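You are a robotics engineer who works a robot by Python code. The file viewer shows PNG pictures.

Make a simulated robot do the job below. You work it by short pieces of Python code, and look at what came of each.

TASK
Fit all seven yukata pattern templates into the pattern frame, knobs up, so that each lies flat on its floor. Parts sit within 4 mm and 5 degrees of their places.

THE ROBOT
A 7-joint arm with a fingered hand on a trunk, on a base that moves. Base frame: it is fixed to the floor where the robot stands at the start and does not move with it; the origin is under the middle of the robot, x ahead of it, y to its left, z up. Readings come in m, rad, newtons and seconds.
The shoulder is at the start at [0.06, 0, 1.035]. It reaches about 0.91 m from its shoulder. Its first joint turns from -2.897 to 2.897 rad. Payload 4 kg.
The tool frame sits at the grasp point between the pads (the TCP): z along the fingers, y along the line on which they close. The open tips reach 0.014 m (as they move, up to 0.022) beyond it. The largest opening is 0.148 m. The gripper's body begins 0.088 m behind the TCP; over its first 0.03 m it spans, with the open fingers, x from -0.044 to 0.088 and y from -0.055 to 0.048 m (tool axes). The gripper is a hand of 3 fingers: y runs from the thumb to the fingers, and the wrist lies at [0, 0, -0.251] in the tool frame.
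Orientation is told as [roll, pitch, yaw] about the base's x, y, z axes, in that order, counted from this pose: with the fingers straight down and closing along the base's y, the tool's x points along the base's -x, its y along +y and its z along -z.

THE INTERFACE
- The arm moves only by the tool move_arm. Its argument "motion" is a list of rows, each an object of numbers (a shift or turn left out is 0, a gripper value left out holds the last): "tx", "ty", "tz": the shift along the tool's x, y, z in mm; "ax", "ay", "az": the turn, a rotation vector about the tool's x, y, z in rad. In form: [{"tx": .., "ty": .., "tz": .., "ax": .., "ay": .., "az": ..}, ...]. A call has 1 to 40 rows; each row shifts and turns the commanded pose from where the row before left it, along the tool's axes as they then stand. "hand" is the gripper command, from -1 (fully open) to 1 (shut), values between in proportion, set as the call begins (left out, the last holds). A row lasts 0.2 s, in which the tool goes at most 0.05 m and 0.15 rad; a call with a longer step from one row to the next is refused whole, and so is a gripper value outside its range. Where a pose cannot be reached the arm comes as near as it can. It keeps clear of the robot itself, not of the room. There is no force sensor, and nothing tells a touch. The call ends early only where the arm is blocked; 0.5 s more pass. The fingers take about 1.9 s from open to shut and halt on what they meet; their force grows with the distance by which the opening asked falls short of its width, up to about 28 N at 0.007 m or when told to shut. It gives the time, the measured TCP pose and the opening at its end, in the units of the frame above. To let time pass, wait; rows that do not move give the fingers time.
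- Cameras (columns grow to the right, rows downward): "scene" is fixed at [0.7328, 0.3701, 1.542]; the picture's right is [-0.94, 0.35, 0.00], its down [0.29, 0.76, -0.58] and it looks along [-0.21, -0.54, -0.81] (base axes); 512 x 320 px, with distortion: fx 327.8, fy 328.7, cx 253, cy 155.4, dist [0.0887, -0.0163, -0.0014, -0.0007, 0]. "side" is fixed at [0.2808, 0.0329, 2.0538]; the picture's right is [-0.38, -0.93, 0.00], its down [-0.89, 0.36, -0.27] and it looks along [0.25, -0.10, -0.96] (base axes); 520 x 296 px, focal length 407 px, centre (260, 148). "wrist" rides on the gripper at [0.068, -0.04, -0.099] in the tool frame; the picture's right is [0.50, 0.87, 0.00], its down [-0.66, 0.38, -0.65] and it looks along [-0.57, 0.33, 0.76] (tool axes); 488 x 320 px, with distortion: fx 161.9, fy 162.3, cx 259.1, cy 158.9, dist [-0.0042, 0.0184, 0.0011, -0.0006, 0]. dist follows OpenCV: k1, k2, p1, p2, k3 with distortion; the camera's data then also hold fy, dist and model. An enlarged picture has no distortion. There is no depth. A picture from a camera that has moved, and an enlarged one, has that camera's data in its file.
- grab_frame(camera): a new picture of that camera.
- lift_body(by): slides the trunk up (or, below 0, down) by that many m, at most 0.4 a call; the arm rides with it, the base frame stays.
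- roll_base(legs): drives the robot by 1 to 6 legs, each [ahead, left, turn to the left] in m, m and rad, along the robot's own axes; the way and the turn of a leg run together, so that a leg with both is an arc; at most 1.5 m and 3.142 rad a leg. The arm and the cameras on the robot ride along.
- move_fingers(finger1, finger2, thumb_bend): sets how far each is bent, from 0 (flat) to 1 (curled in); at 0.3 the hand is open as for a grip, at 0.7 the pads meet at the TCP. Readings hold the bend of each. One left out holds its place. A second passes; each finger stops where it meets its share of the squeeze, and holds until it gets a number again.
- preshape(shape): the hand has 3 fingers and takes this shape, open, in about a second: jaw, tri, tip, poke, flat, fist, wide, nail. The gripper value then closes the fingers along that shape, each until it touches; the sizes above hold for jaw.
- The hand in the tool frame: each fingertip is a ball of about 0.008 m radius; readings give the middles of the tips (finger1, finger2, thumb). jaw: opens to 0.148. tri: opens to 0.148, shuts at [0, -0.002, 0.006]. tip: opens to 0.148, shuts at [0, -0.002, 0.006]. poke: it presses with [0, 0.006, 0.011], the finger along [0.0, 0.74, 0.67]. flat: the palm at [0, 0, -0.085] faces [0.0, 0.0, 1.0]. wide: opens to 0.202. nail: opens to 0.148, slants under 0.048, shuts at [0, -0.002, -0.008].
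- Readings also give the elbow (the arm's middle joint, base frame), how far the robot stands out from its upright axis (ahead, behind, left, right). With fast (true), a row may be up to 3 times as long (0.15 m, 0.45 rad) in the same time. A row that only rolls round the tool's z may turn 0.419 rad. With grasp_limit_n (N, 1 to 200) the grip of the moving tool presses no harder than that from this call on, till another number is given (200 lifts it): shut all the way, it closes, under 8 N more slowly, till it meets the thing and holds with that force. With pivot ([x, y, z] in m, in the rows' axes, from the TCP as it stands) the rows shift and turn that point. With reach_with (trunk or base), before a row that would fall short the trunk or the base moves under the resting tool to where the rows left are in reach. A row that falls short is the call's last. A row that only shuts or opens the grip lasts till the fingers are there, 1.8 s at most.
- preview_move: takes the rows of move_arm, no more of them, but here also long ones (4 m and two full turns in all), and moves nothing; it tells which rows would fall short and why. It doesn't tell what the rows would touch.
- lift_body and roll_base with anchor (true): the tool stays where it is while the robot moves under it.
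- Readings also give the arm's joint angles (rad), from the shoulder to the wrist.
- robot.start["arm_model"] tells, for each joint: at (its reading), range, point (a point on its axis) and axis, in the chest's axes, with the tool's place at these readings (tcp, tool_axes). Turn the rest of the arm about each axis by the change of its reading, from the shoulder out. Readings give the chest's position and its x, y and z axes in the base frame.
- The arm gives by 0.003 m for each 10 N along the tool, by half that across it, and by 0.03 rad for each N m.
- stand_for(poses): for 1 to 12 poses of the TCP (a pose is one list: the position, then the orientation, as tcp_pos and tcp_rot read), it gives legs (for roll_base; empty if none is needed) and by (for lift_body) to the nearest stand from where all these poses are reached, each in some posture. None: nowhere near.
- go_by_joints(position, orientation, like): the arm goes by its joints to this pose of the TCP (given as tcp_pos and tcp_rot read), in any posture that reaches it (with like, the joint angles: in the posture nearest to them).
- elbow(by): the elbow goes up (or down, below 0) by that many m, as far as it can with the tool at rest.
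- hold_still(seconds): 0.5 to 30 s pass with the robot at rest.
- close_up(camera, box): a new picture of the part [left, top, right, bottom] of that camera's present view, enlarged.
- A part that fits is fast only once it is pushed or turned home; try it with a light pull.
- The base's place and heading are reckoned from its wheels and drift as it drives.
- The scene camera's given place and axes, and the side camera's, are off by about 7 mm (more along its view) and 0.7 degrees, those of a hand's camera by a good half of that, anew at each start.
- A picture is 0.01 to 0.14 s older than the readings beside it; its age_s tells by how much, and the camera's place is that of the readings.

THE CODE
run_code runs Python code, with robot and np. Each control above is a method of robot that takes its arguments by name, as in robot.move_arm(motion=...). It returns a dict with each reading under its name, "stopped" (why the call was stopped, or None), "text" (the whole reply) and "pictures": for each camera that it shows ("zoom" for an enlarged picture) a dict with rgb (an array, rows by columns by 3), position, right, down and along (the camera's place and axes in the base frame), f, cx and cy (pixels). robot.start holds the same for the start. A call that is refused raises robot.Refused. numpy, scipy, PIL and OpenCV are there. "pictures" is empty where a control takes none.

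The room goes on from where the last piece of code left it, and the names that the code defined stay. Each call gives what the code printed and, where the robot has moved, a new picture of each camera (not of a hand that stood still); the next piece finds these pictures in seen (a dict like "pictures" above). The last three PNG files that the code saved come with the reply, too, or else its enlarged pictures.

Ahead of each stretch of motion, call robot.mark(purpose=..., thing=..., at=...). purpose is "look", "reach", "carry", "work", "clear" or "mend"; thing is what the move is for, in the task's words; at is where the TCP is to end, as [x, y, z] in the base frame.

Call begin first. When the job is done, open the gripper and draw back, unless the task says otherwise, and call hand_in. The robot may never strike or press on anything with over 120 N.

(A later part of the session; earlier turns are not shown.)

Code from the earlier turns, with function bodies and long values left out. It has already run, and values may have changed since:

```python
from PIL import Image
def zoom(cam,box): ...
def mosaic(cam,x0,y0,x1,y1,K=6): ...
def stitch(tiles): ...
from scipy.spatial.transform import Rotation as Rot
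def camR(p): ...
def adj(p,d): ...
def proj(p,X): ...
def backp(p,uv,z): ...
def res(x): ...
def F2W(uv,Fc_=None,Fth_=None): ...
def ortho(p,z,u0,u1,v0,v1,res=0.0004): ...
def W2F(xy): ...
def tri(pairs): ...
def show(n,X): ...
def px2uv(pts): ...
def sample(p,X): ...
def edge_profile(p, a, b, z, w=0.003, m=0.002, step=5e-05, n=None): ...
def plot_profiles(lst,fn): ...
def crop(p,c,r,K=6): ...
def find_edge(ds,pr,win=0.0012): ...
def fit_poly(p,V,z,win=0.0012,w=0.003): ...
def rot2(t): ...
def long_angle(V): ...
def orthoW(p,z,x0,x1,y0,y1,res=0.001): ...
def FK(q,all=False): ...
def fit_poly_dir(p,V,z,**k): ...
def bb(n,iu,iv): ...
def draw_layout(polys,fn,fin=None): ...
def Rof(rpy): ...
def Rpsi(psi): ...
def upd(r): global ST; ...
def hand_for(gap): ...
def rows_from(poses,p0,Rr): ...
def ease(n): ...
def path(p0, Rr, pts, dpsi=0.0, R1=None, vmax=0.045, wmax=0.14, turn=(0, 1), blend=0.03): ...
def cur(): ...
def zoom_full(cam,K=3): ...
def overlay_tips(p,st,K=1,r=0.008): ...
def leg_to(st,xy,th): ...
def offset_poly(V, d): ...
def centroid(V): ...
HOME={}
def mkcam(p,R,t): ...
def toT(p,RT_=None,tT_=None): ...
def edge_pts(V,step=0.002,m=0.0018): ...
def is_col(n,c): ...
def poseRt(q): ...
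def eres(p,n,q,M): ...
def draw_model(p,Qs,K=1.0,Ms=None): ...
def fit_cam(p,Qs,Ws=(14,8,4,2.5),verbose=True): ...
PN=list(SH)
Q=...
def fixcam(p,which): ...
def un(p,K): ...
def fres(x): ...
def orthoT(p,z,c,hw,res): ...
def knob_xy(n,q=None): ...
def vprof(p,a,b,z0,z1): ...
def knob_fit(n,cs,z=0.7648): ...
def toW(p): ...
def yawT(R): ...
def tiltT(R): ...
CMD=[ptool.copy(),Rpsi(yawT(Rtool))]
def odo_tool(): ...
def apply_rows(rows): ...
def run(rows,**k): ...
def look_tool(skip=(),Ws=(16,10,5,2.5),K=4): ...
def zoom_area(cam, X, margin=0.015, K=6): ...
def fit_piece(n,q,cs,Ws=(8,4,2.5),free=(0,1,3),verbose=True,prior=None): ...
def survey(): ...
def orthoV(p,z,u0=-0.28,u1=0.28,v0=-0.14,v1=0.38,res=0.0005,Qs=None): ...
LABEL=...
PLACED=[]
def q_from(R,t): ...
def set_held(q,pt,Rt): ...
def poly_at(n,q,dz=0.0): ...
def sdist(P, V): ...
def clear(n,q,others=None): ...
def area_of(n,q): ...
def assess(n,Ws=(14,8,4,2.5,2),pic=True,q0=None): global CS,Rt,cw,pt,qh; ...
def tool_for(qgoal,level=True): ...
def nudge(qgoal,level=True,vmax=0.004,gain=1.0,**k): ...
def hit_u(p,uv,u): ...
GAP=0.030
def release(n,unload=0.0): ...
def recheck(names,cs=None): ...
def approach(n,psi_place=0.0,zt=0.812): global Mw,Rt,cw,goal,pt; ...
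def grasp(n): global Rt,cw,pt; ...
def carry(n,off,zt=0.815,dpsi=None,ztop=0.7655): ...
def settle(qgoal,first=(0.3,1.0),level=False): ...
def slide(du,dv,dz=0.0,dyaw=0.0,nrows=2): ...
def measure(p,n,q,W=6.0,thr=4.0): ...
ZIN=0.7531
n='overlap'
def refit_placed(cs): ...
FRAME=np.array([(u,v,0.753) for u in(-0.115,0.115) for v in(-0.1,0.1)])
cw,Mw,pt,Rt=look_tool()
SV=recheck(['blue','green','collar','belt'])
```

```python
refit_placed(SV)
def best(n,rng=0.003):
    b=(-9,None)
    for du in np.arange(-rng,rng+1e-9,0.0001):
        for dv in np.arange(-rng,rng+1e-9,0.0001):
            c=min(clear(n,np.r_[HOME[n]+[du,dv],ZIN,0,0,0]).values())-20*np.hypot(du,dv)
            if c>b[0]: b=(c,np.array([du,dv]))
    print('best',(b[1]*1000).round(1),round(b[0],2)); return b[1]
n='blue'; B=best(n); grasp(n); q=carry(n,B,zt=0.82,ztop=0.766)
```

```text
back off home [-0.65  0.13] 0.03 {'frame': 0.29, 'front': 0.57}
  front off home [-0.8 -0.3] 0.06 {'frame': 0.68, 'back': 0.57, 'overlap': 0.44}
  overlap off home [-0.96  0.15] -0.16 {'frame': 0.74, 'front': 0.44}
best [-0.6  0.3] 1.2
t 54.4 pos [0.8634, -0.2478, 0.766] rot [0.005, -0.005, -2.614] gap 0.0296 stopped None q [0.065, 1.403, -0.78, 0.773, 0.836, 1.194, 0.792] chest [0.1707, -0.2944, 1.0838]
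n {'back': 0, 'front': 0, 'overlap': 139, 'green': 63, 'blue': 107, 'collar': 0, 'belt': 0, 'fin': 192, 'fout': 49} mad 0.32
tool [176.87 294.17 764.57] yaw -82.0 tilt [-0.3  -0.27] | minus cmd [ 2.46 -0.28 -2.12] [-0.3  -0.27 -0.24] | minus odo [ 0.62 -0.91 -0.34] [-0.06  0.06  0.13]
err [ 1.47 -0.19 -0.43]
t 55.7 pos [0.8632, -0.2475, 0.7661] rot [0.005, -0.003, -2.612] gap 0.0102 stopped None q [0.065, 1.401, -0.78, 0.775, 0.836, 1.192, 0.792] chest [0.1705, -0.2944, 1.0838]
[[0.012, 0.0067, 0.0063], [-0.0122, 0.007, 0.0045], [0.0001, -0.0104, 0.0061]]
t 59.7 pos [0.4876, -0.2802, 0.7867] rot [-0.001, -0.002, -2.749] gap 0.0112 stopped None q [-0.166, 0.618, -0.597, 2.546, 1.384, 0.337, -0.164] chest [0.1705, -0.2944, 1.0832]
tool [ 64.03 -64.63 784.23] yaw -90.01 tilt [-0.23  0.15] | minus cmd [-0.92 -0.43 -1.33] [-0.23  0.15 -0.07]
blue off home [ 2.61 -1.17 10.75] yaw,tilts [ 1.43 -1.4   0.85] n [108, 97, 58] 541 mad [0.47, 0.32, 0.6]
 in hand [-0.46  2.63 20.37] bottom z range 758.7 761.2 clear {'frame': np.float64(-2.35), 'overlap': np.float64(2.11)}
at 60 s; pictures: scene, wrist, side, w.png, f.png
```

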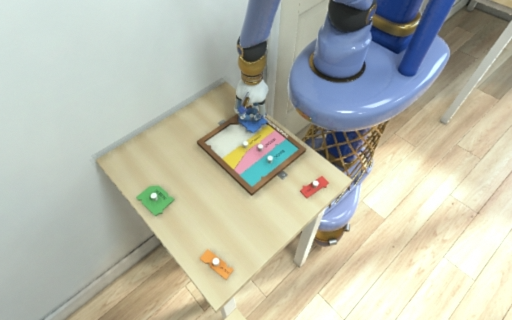

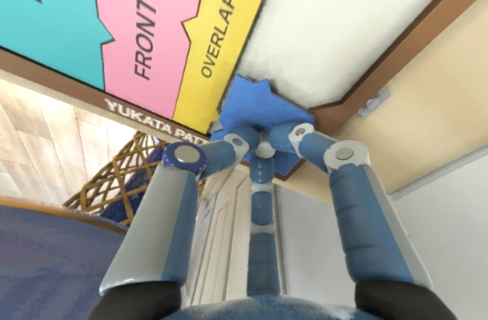

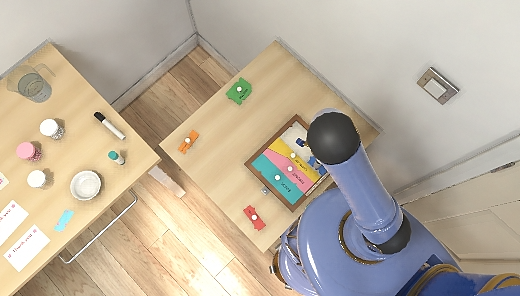

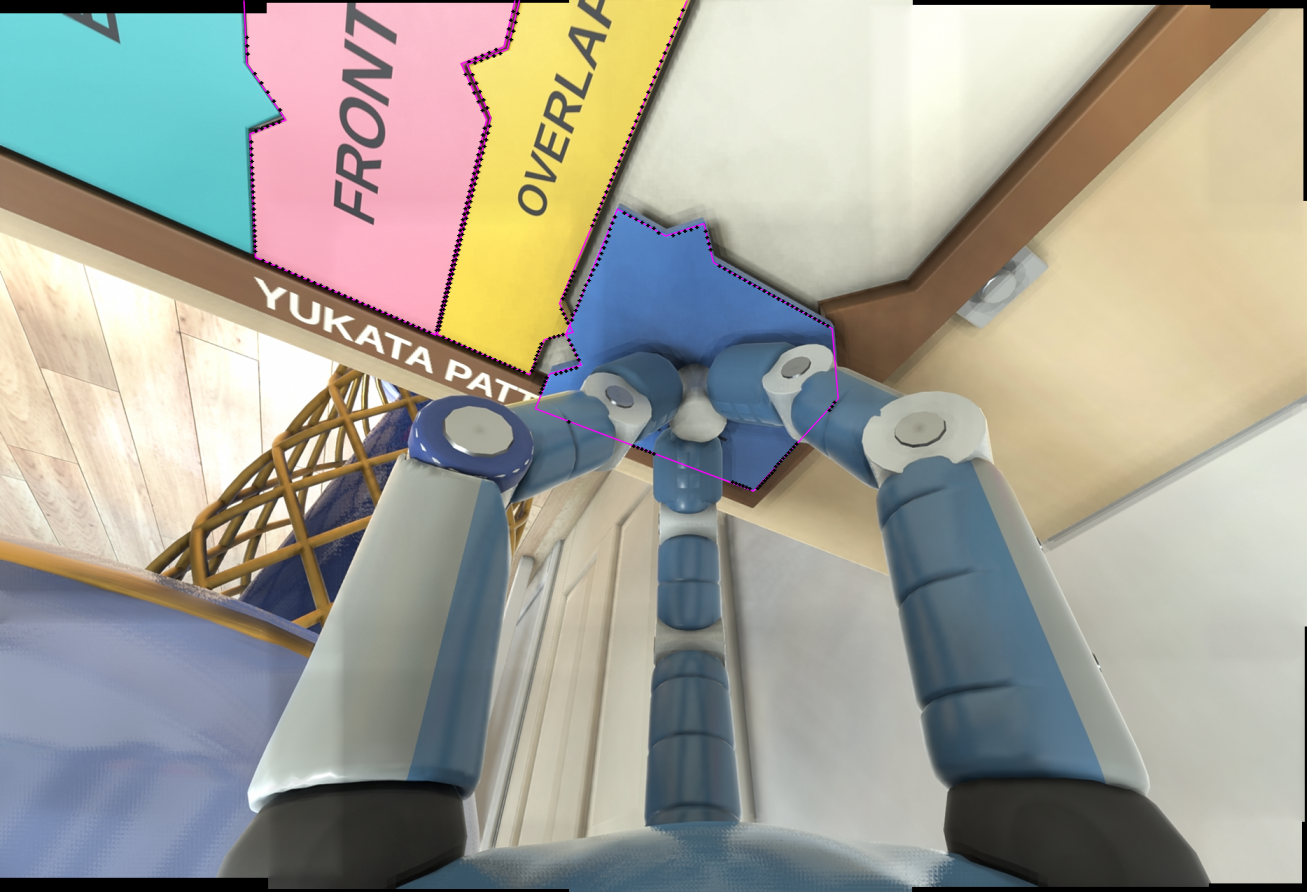

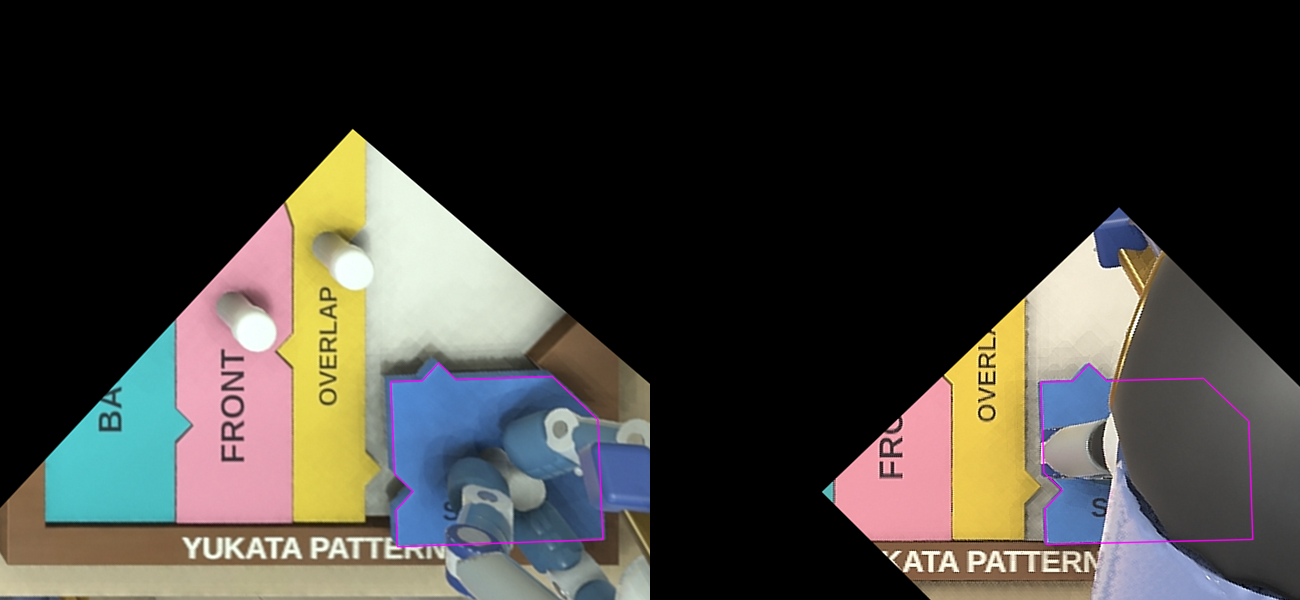

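```python
r=nudge(np.r_[HOME[n]+B,0.7615,0,0,0],vmax=0.0025)
q=assess(n)
```

```text
shift [-3.51  1.05 -2.39] turn [ 1.39 -0.87 -1.43]
t 60.6 pos [0.4883, -0.278, 0.7837] rot [0.017, 0.016, -2.773] gap 0.0109 stopped None q [-0.152, 0.614, -0.562, 2.557, 1.491, 0.304, -0.229] chest [0.1704, -0.2944, 1.0832]
tool [ 62.59 -62.11 781.92] yaw -91.44 tilt [ 0.75 -0.77] | minus cmd [ 1.14  1.04 -1.24] [-0.63  0.11 -0.07]
blue off home [1.34 1.75 8.87] yaw,tilts [-0.11 -0.16 -0.15] n [109, 101, 66] 553 mad [0.41, 0.23, 0.68]
 in hand [-0.34  2.49 19.99] bottom z range 757.8 758.2 clear {'frame': np.float64(-1.19), 'overlap': np.float64(1.58)}
at 61 s; pictures: scene, wrist, side, w.png, f.png
```

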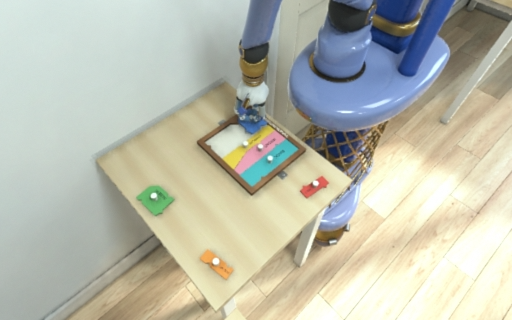

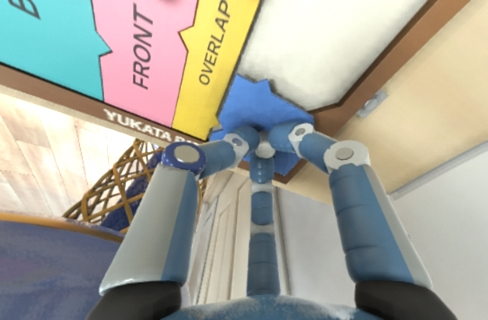

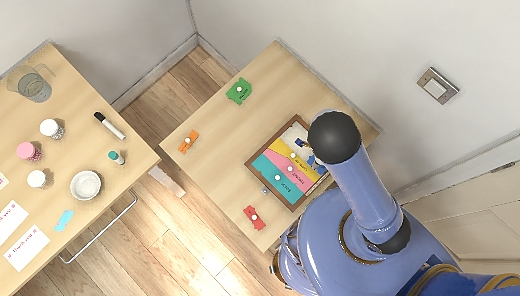

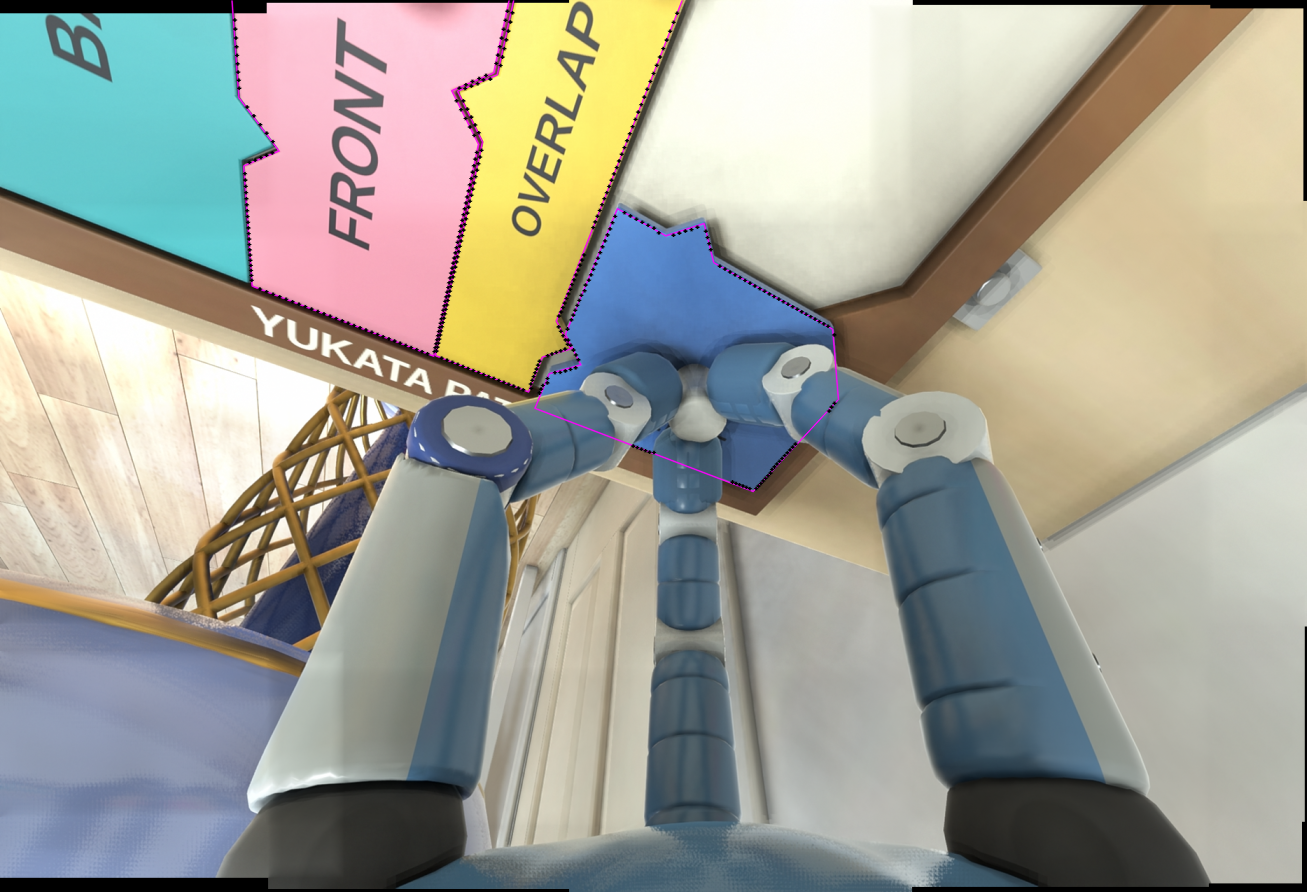

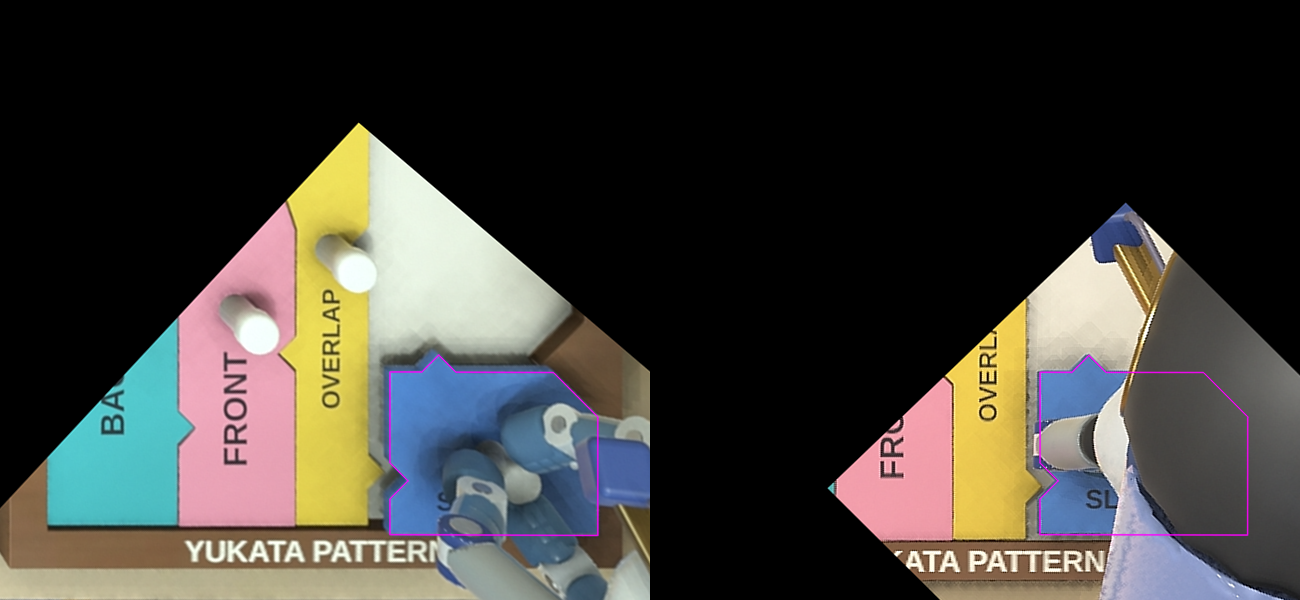

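```python
d=np.r_[HOME[n]+B,0.7607]-qh[:3]
print(robot.preview_move(motion=rows_from([(CMD[0]+d,CMD[1]),(CMD[0]+d+[0,0,-0.008],CMD[1])],CMD[0],CMD[1]))['text'])
slide(d[0]*1000,d[1]*1000,d[2]*1000,0.0,nrows=2)
q=assess(n)
```

```text
every row is in reach
fingertips at the last pose, as now bent (base frame): [[0.5, -0.279, 0.769], [0.478, -0.288, 0.77], [0.483, -0.266, 0.77]]
t 61.3 pos [0.4879, -0.2769, 0.7831] rot [0.017, 0.016, -2.773] gap 0.0109 stopped None q [-0.15, 0.618, -0.553, 2.56, 1.517, 0.3, -0.25] chest [0.1704, -0.2944, 1.0832]
tool [ 60.86 -62.78 780.52] yaw -91.43 tilt [ 0.73 -0.72] | minus cmd [ 1.35  1.82 -1.38] [-0.65  0.16 -0.06]
blue off home [-0.73  1.3   7.89] yaw,tilts [-0.12  0.05 -0.23] n [104, 102, 68] 557 mad [0.51, 0.29, 0.57]
 in hand [-0.12  2.18 19.55] bottom z range 756.8 757.2 clear {'frame': np.float64(0.58), 'overlap': np.float64(0.43)}
at 61 s; pictures: scene, wrist, side, w.png, f.png
```

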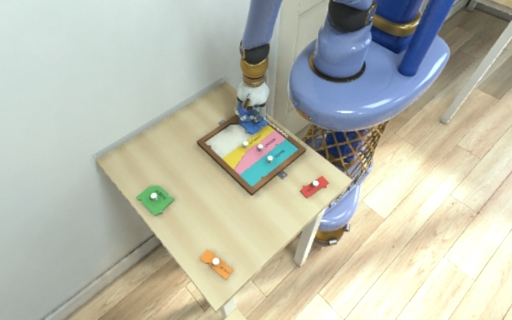

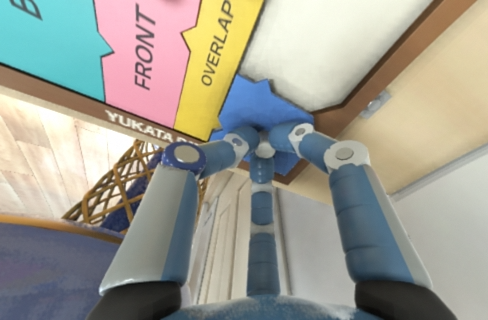

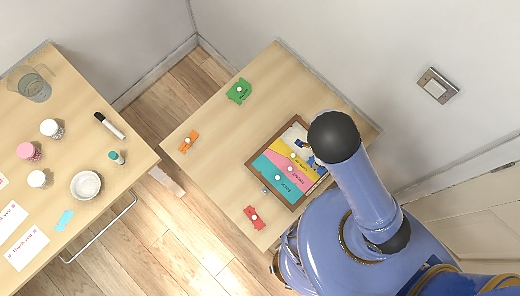

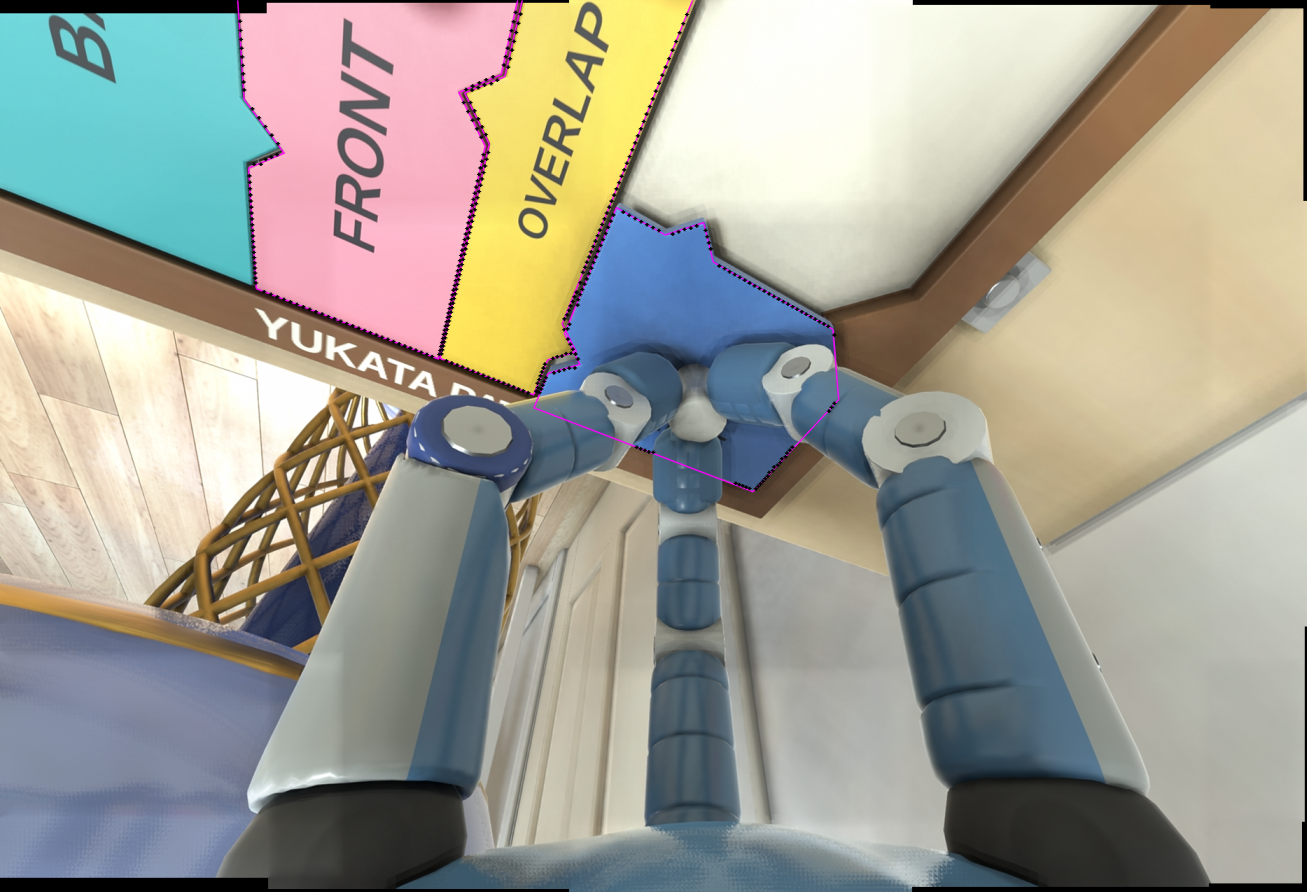

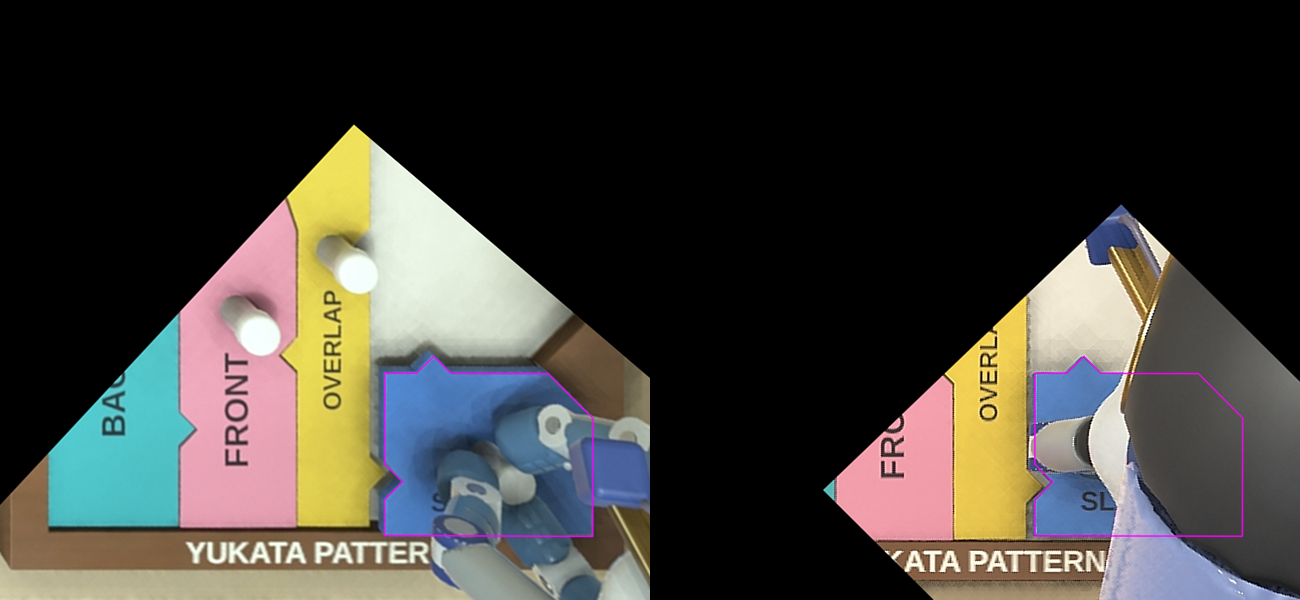

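```python
slide(0.0,-0.5,-2.6,0.0,nrows=3)
q=assess(n)
```

```text
t 62.3 pos [0.4876, -0.276, 0.7782] rot [0.017, 0.016, -2.773] gap 0.0109 stopped None q [-0.141, 0.63, -0.543, 2.559, 1.557, 0.298, -0.288] chest [0.1704, -0.2944, 1.0832]
tool [ 60.51 -62.71 777.1 ] yaw -91.39 tilt [ 0.73 -0.75] | minus cmd [ 1.01  2.39 -2.2 ] [-0.65  0.13 -0.02]
blue off home [-1.07  1.36  4.31] yaw,tilts [-0.14 -0.13 -0.39] n [109, 103, 68] 590 mad [0.32, 0.24, 0.63]
 in hand [-0.13  2.16 19.72] bottom z range 753.1 753.8 clear {'frame': np.float64(0.78), 'overlap': np.float64(0.13)}
at 62 s; pictures: scene, wrist, side, w.png, f.png
```

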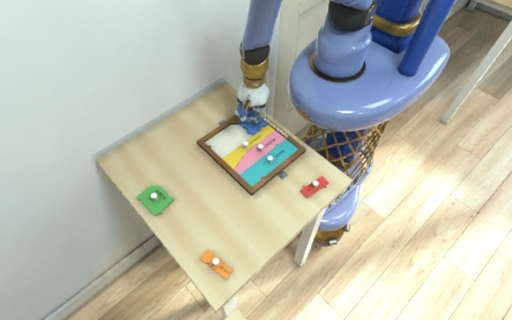

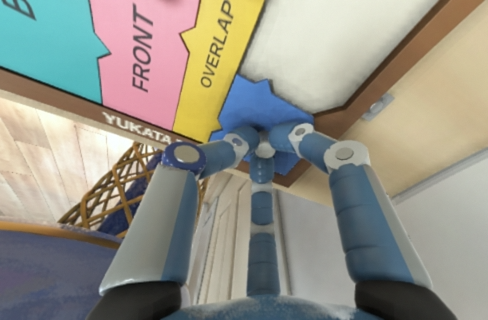

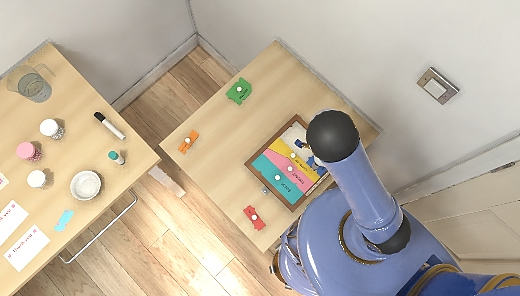

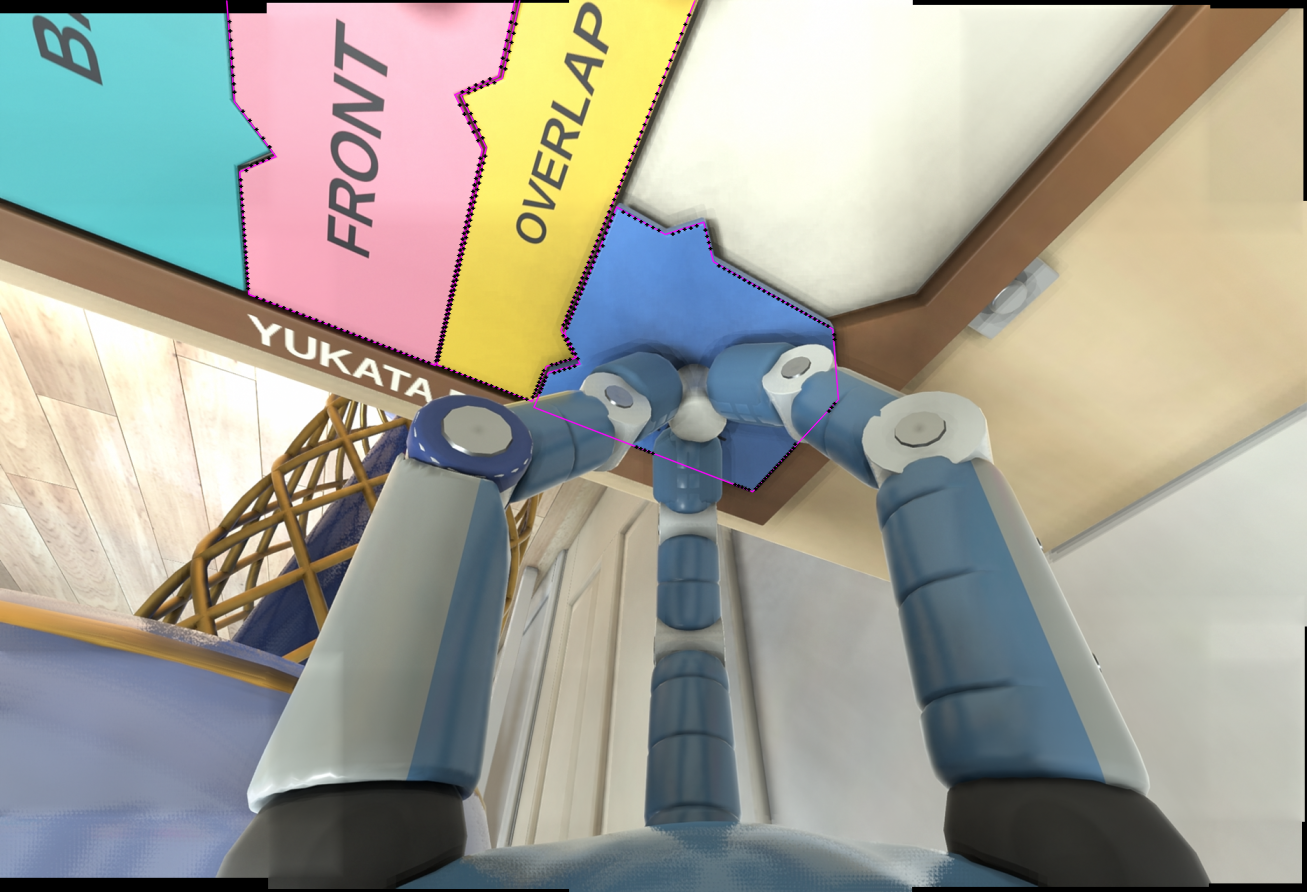

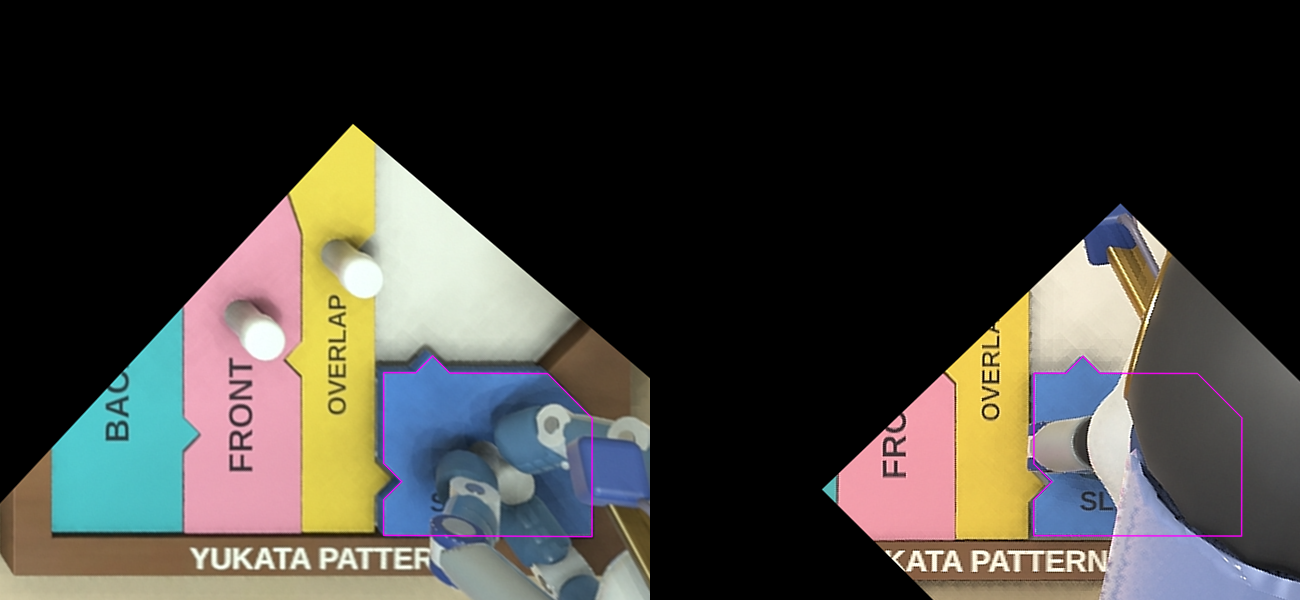

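```python
p,R=CMD; d=np.array([1.5,1.2,-0.9])/1000; a=np.radians([-0.85,0.2,0.05])
run(rows_from([(p+d*s,Rot.from_rotvec(a*s).as_matrix()@R) for s in (0.5,1)],p,R))
q=assess(n)
```

```text
t 63.1 pos [0.4879, -0.2784, 0.779] rot [0.01, 0.009, -2.774] gap 0.0109 stopped None q [-0.138, 0.634, -0.545, 2.552, 1.522, 0.305, -0.26] chest [0.1704, -0.2944, 1.0832]
tool [ 61.2  -63.32 776.43] yaw -91.39 tilt [ 0.39 -0.47] | minus cmd [ 0.2   0.58 -1.97] [-0.14  0.22 -0.07]
blue off home [-0.46  0.54  3.67] yaw,tilts [ 0.02 -0.23  0.04] n [108, 102, 68] 580 mad [0.26, 0.22, 0.43]
 in hand [-0.22  2.19 19.68] bottom z range 752.6 752.9 clear {'frame': np.float64(0.95), 'overlap': np.float64(1.23)}
at 63 s; pictures: scene, wrist, side, w.png, f.png
```

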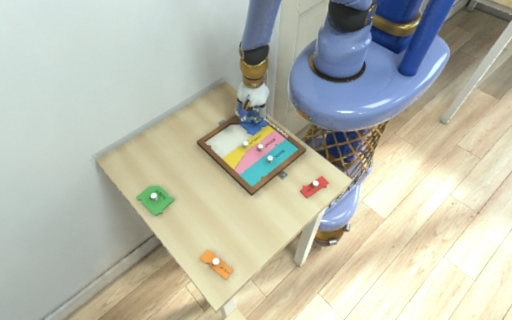

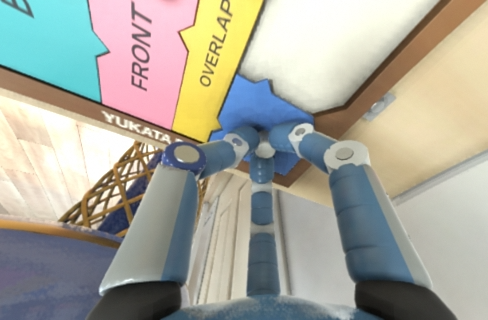

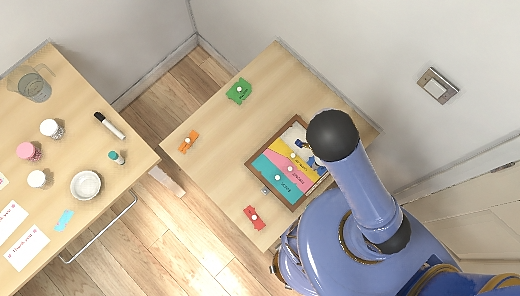

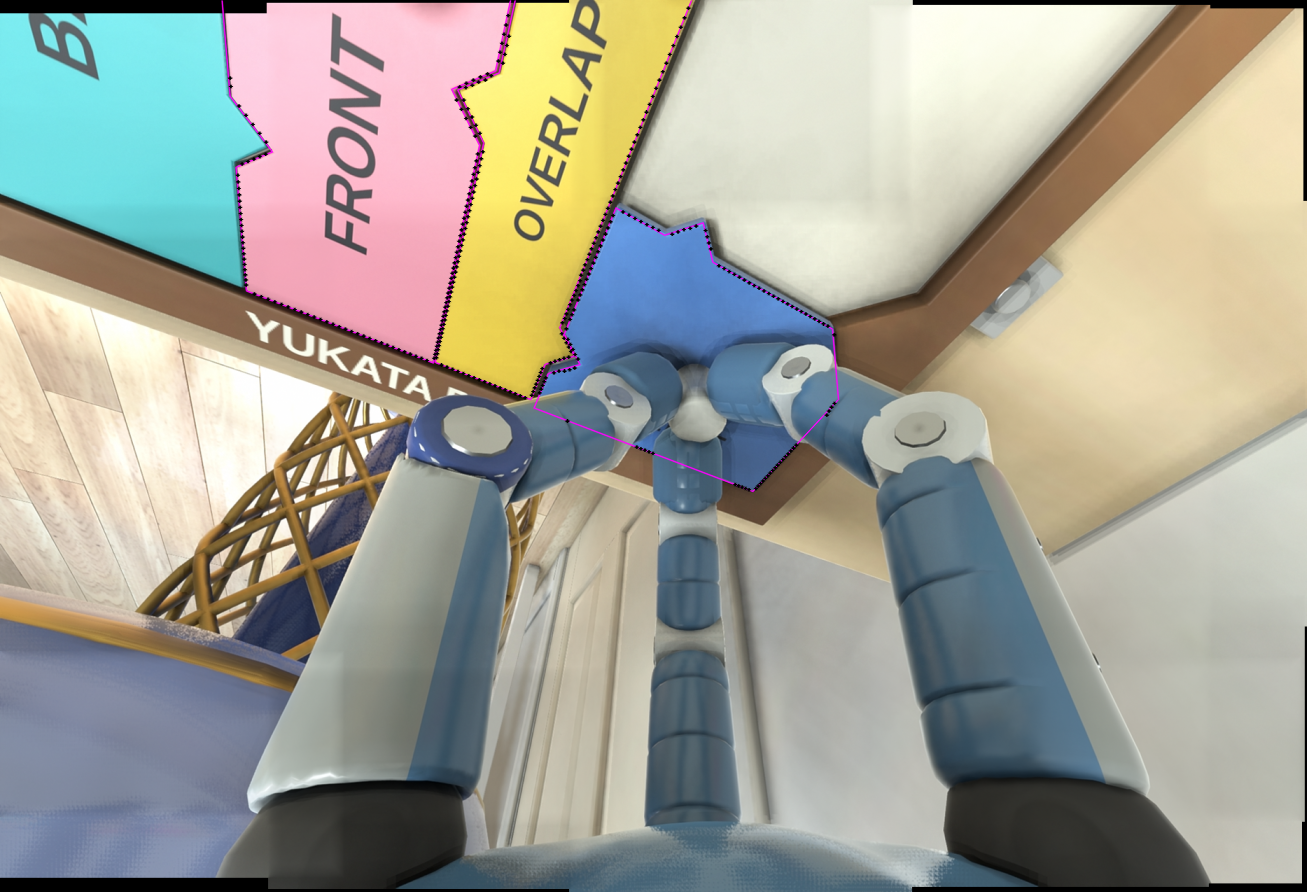

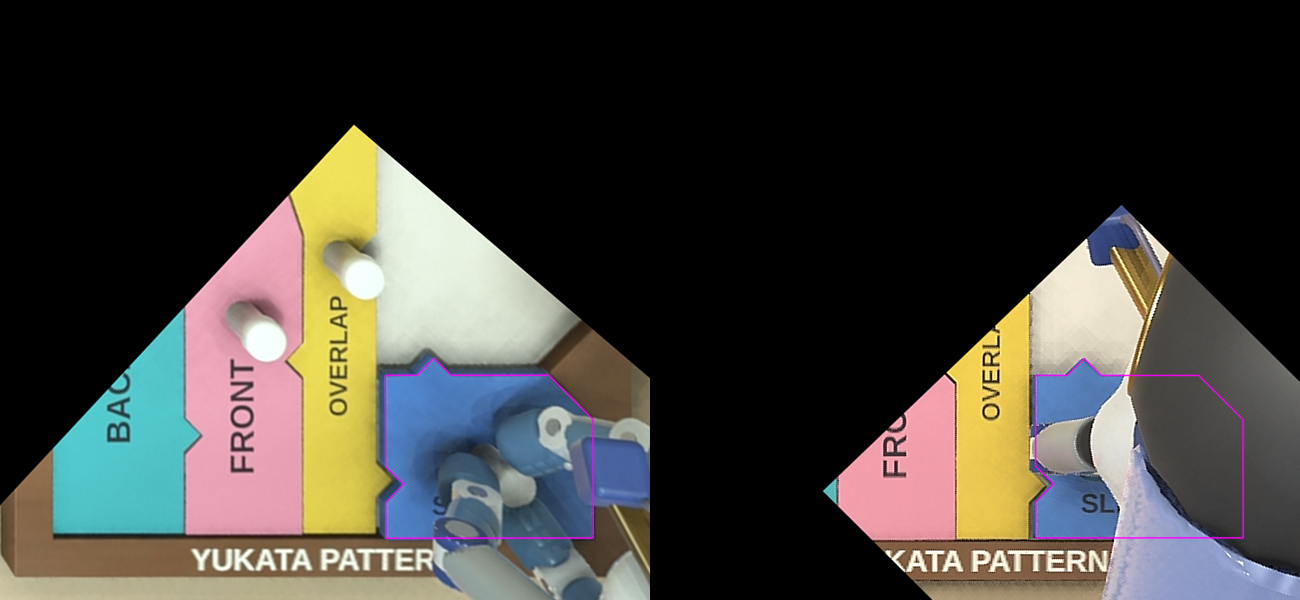

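```python
p,R=CMD; d=np.array([0.0,-1.1,-3.9])/1000; a=np.radians([-0.15,0.0,0.0])
run(rows_from([(p+d*[s,s,z],Rot.from_rotvec(a*s).as_matrix()@R) for s,z in ((0.3,0.4),(0.7,0.8),(1,1))],p,R))
q=assess(n)
```

```text
t 64.0 pos [0.4865, -0.2783, 0.7747] rot [0.01, 0.007, -2.774] gap 0.0112 stopped None q [-0.127, 0.648, -0.534, 2.552, 1.571, 0.305, -0.307] chest [0.1706, -0.2943, 1.0832]
tool [ 61.32 -64.25 772.8 ] yaw -91.38 tilt [ 0.38 -0.43] | minus cmd [ 0.32  0.75 -1.69] [ 0.    0.26 -0.07]
blue off home [ 0.05 -0.5  -0.32] yaw,tilts [-0.73 -0.12 -0.52] n [89, 98, 67] 582 mad [0.78, 0.21, 0.35]
 in hand [-0.32  2.58 20.05] bottom z range 748.3 749.2 clear {'frame': np.float64(-0.06), 'overlap': np.float64(1.71)}
at 64 s; pictures: scene, wrist, side, w.png, f.png
```

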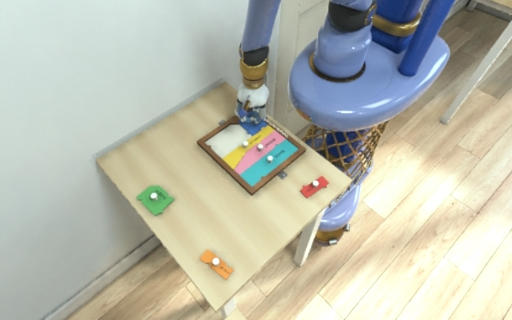

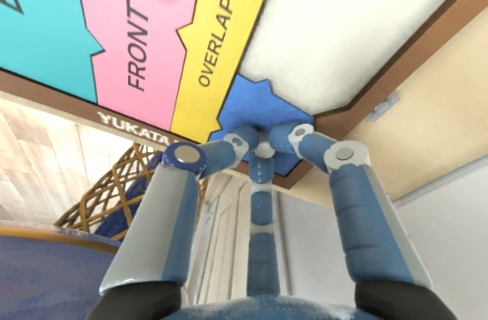

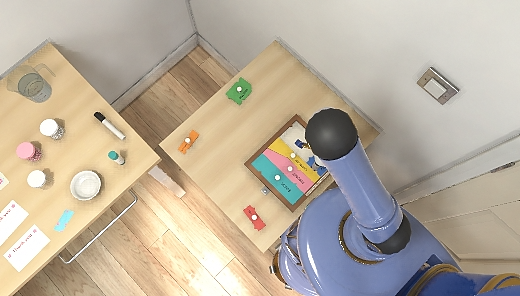

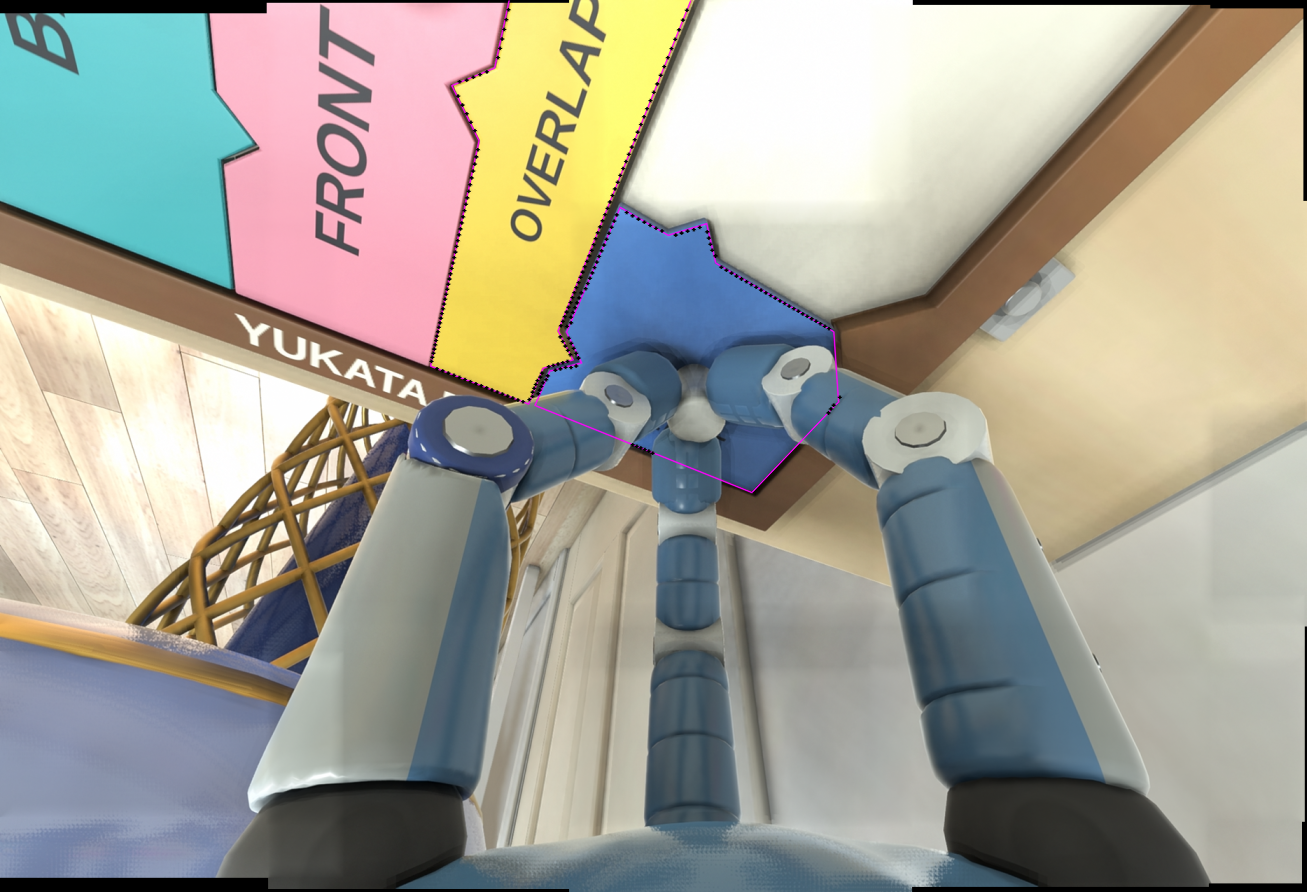

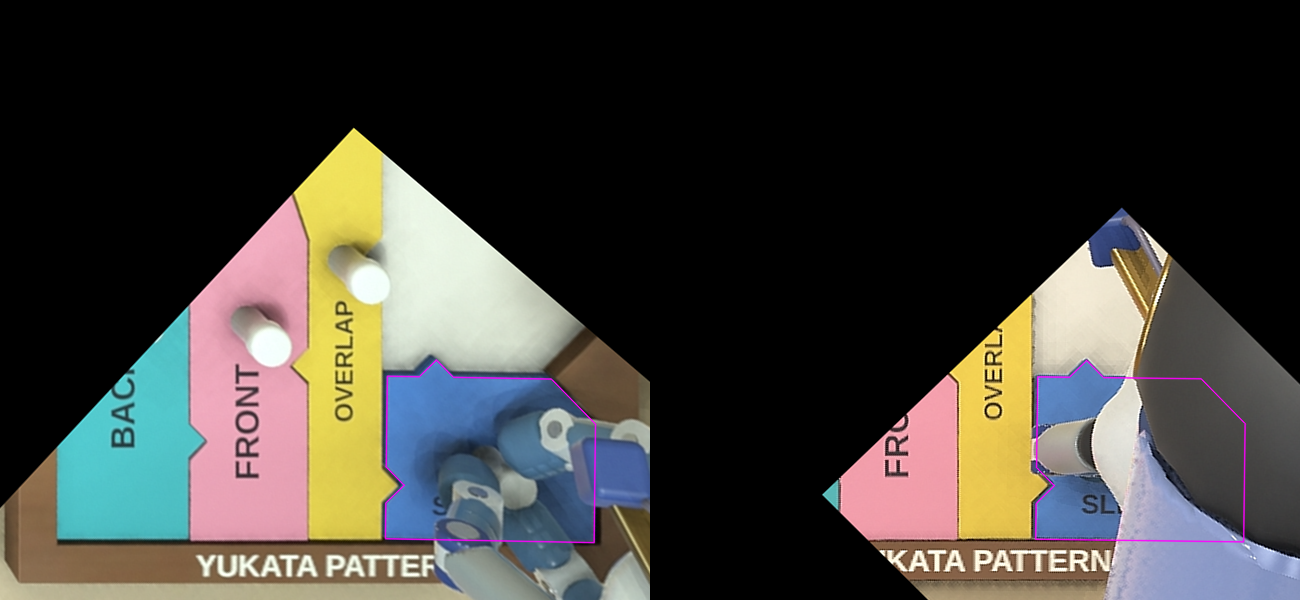

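```python
def release(n,unload=0.0,drift=(0,0)):
    robot.mark(purpose='clear',thing=LABEL[n],at=toW(pt+[*drift,0.028]))
    p,R=CMD[0],CMD[1]
    zs=[unload*0.6,unload,unload+0.0005,unload+0.005,unload+0.014,unload+0.028]
    rows=rows_from([(p+[drift[0]*(z-unload if z>unload else 0)/0.028,drift[1]*(z-unload if z>unload else 0)/0.028,z],R) for z in zs],p,R)
    run(rows,hand=hand_for(GAP))
    if n not in PLACED: PLACED.append(n)
    Q[n]=np.r_[qh[:2],ZIN,qh[3],0,0]
release('blue',drift=(0.003,0.005))
recheck(['green'])
approach('green',psi_place=np.radians(-90))
SV=recheck(['green','collar','belt']); refit_placed(SV)
Image.fromarray(np.hstack([orthoV(k,ZIN,-0.13,0.13,-0.12,0.12,0.0004) for k in SV])).save('f.png')
```

```text
t 66.5 pos [0.4931, -0.2795, 0.8019] rot [0.008, 0.009, -2.774] gap 0.0293 stopped None q [-0.223, 0.562, -0.656, 2.552, 1.25, 0.346, -0.009] chest [0.1706, -0.2944, 1.0831]
  green n [177, 177] moved [ 0.01 -0.  ] 0.0
t 69.1 pos [0.8295, -0.1225, 0.7869] rot [0.003, -0.004, -2.651] gap 0.0299 stopped None q [-0.19, 1.309, -0.778, 0.937, 0.831, 1.161, 0.977] chest [0.1705, -0.2943, 1.0837]
n {'back': 269, 'front': 132, 'overlap': 0, 'green': 125, 'blue': 3, 'collar': 0, 'belt': 0, 'fin': 226, 'fout': 133} mad 0.37
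tool [ 49.09 311.51 785.88] yaw -84.24 tilt [-0.13 -0.02] | minus cmd [ 1.64  1.43 -1.12] [-0.13 -0.02 -0.07] | minus odo [1.65 0.45 0.07] [0.08 0.18 0.  ]
err [ 1.64  1.43 20.88]
  green n [43, 137] moved [-0.01 -0.06] 0.04
  collar n [133, 138] moved [ 0.   -0.01] 0.02
  belt n [139, 133] moved [ 0.   -0.01] -0.0
  back off home [-0.65  0.13] 0.03 {'frame': 0.29, 'front': 0.59}
  front off home [-0.73 -0.36] 0.1 {'frame': 0.61, 'back': 0.59, 'overlap': 0.35}
  overlap off home [-0.92  0.01] -0.16 {'frame': 0.88, 'front': 0.35, 'blue': 1.24}
  blue off home [-0.51 -0.47] -0.25 {'frame': 0.34, 'overlap': 1.24}
at 69 s; pictures: scene, wrist, side, w.png, f.png
```

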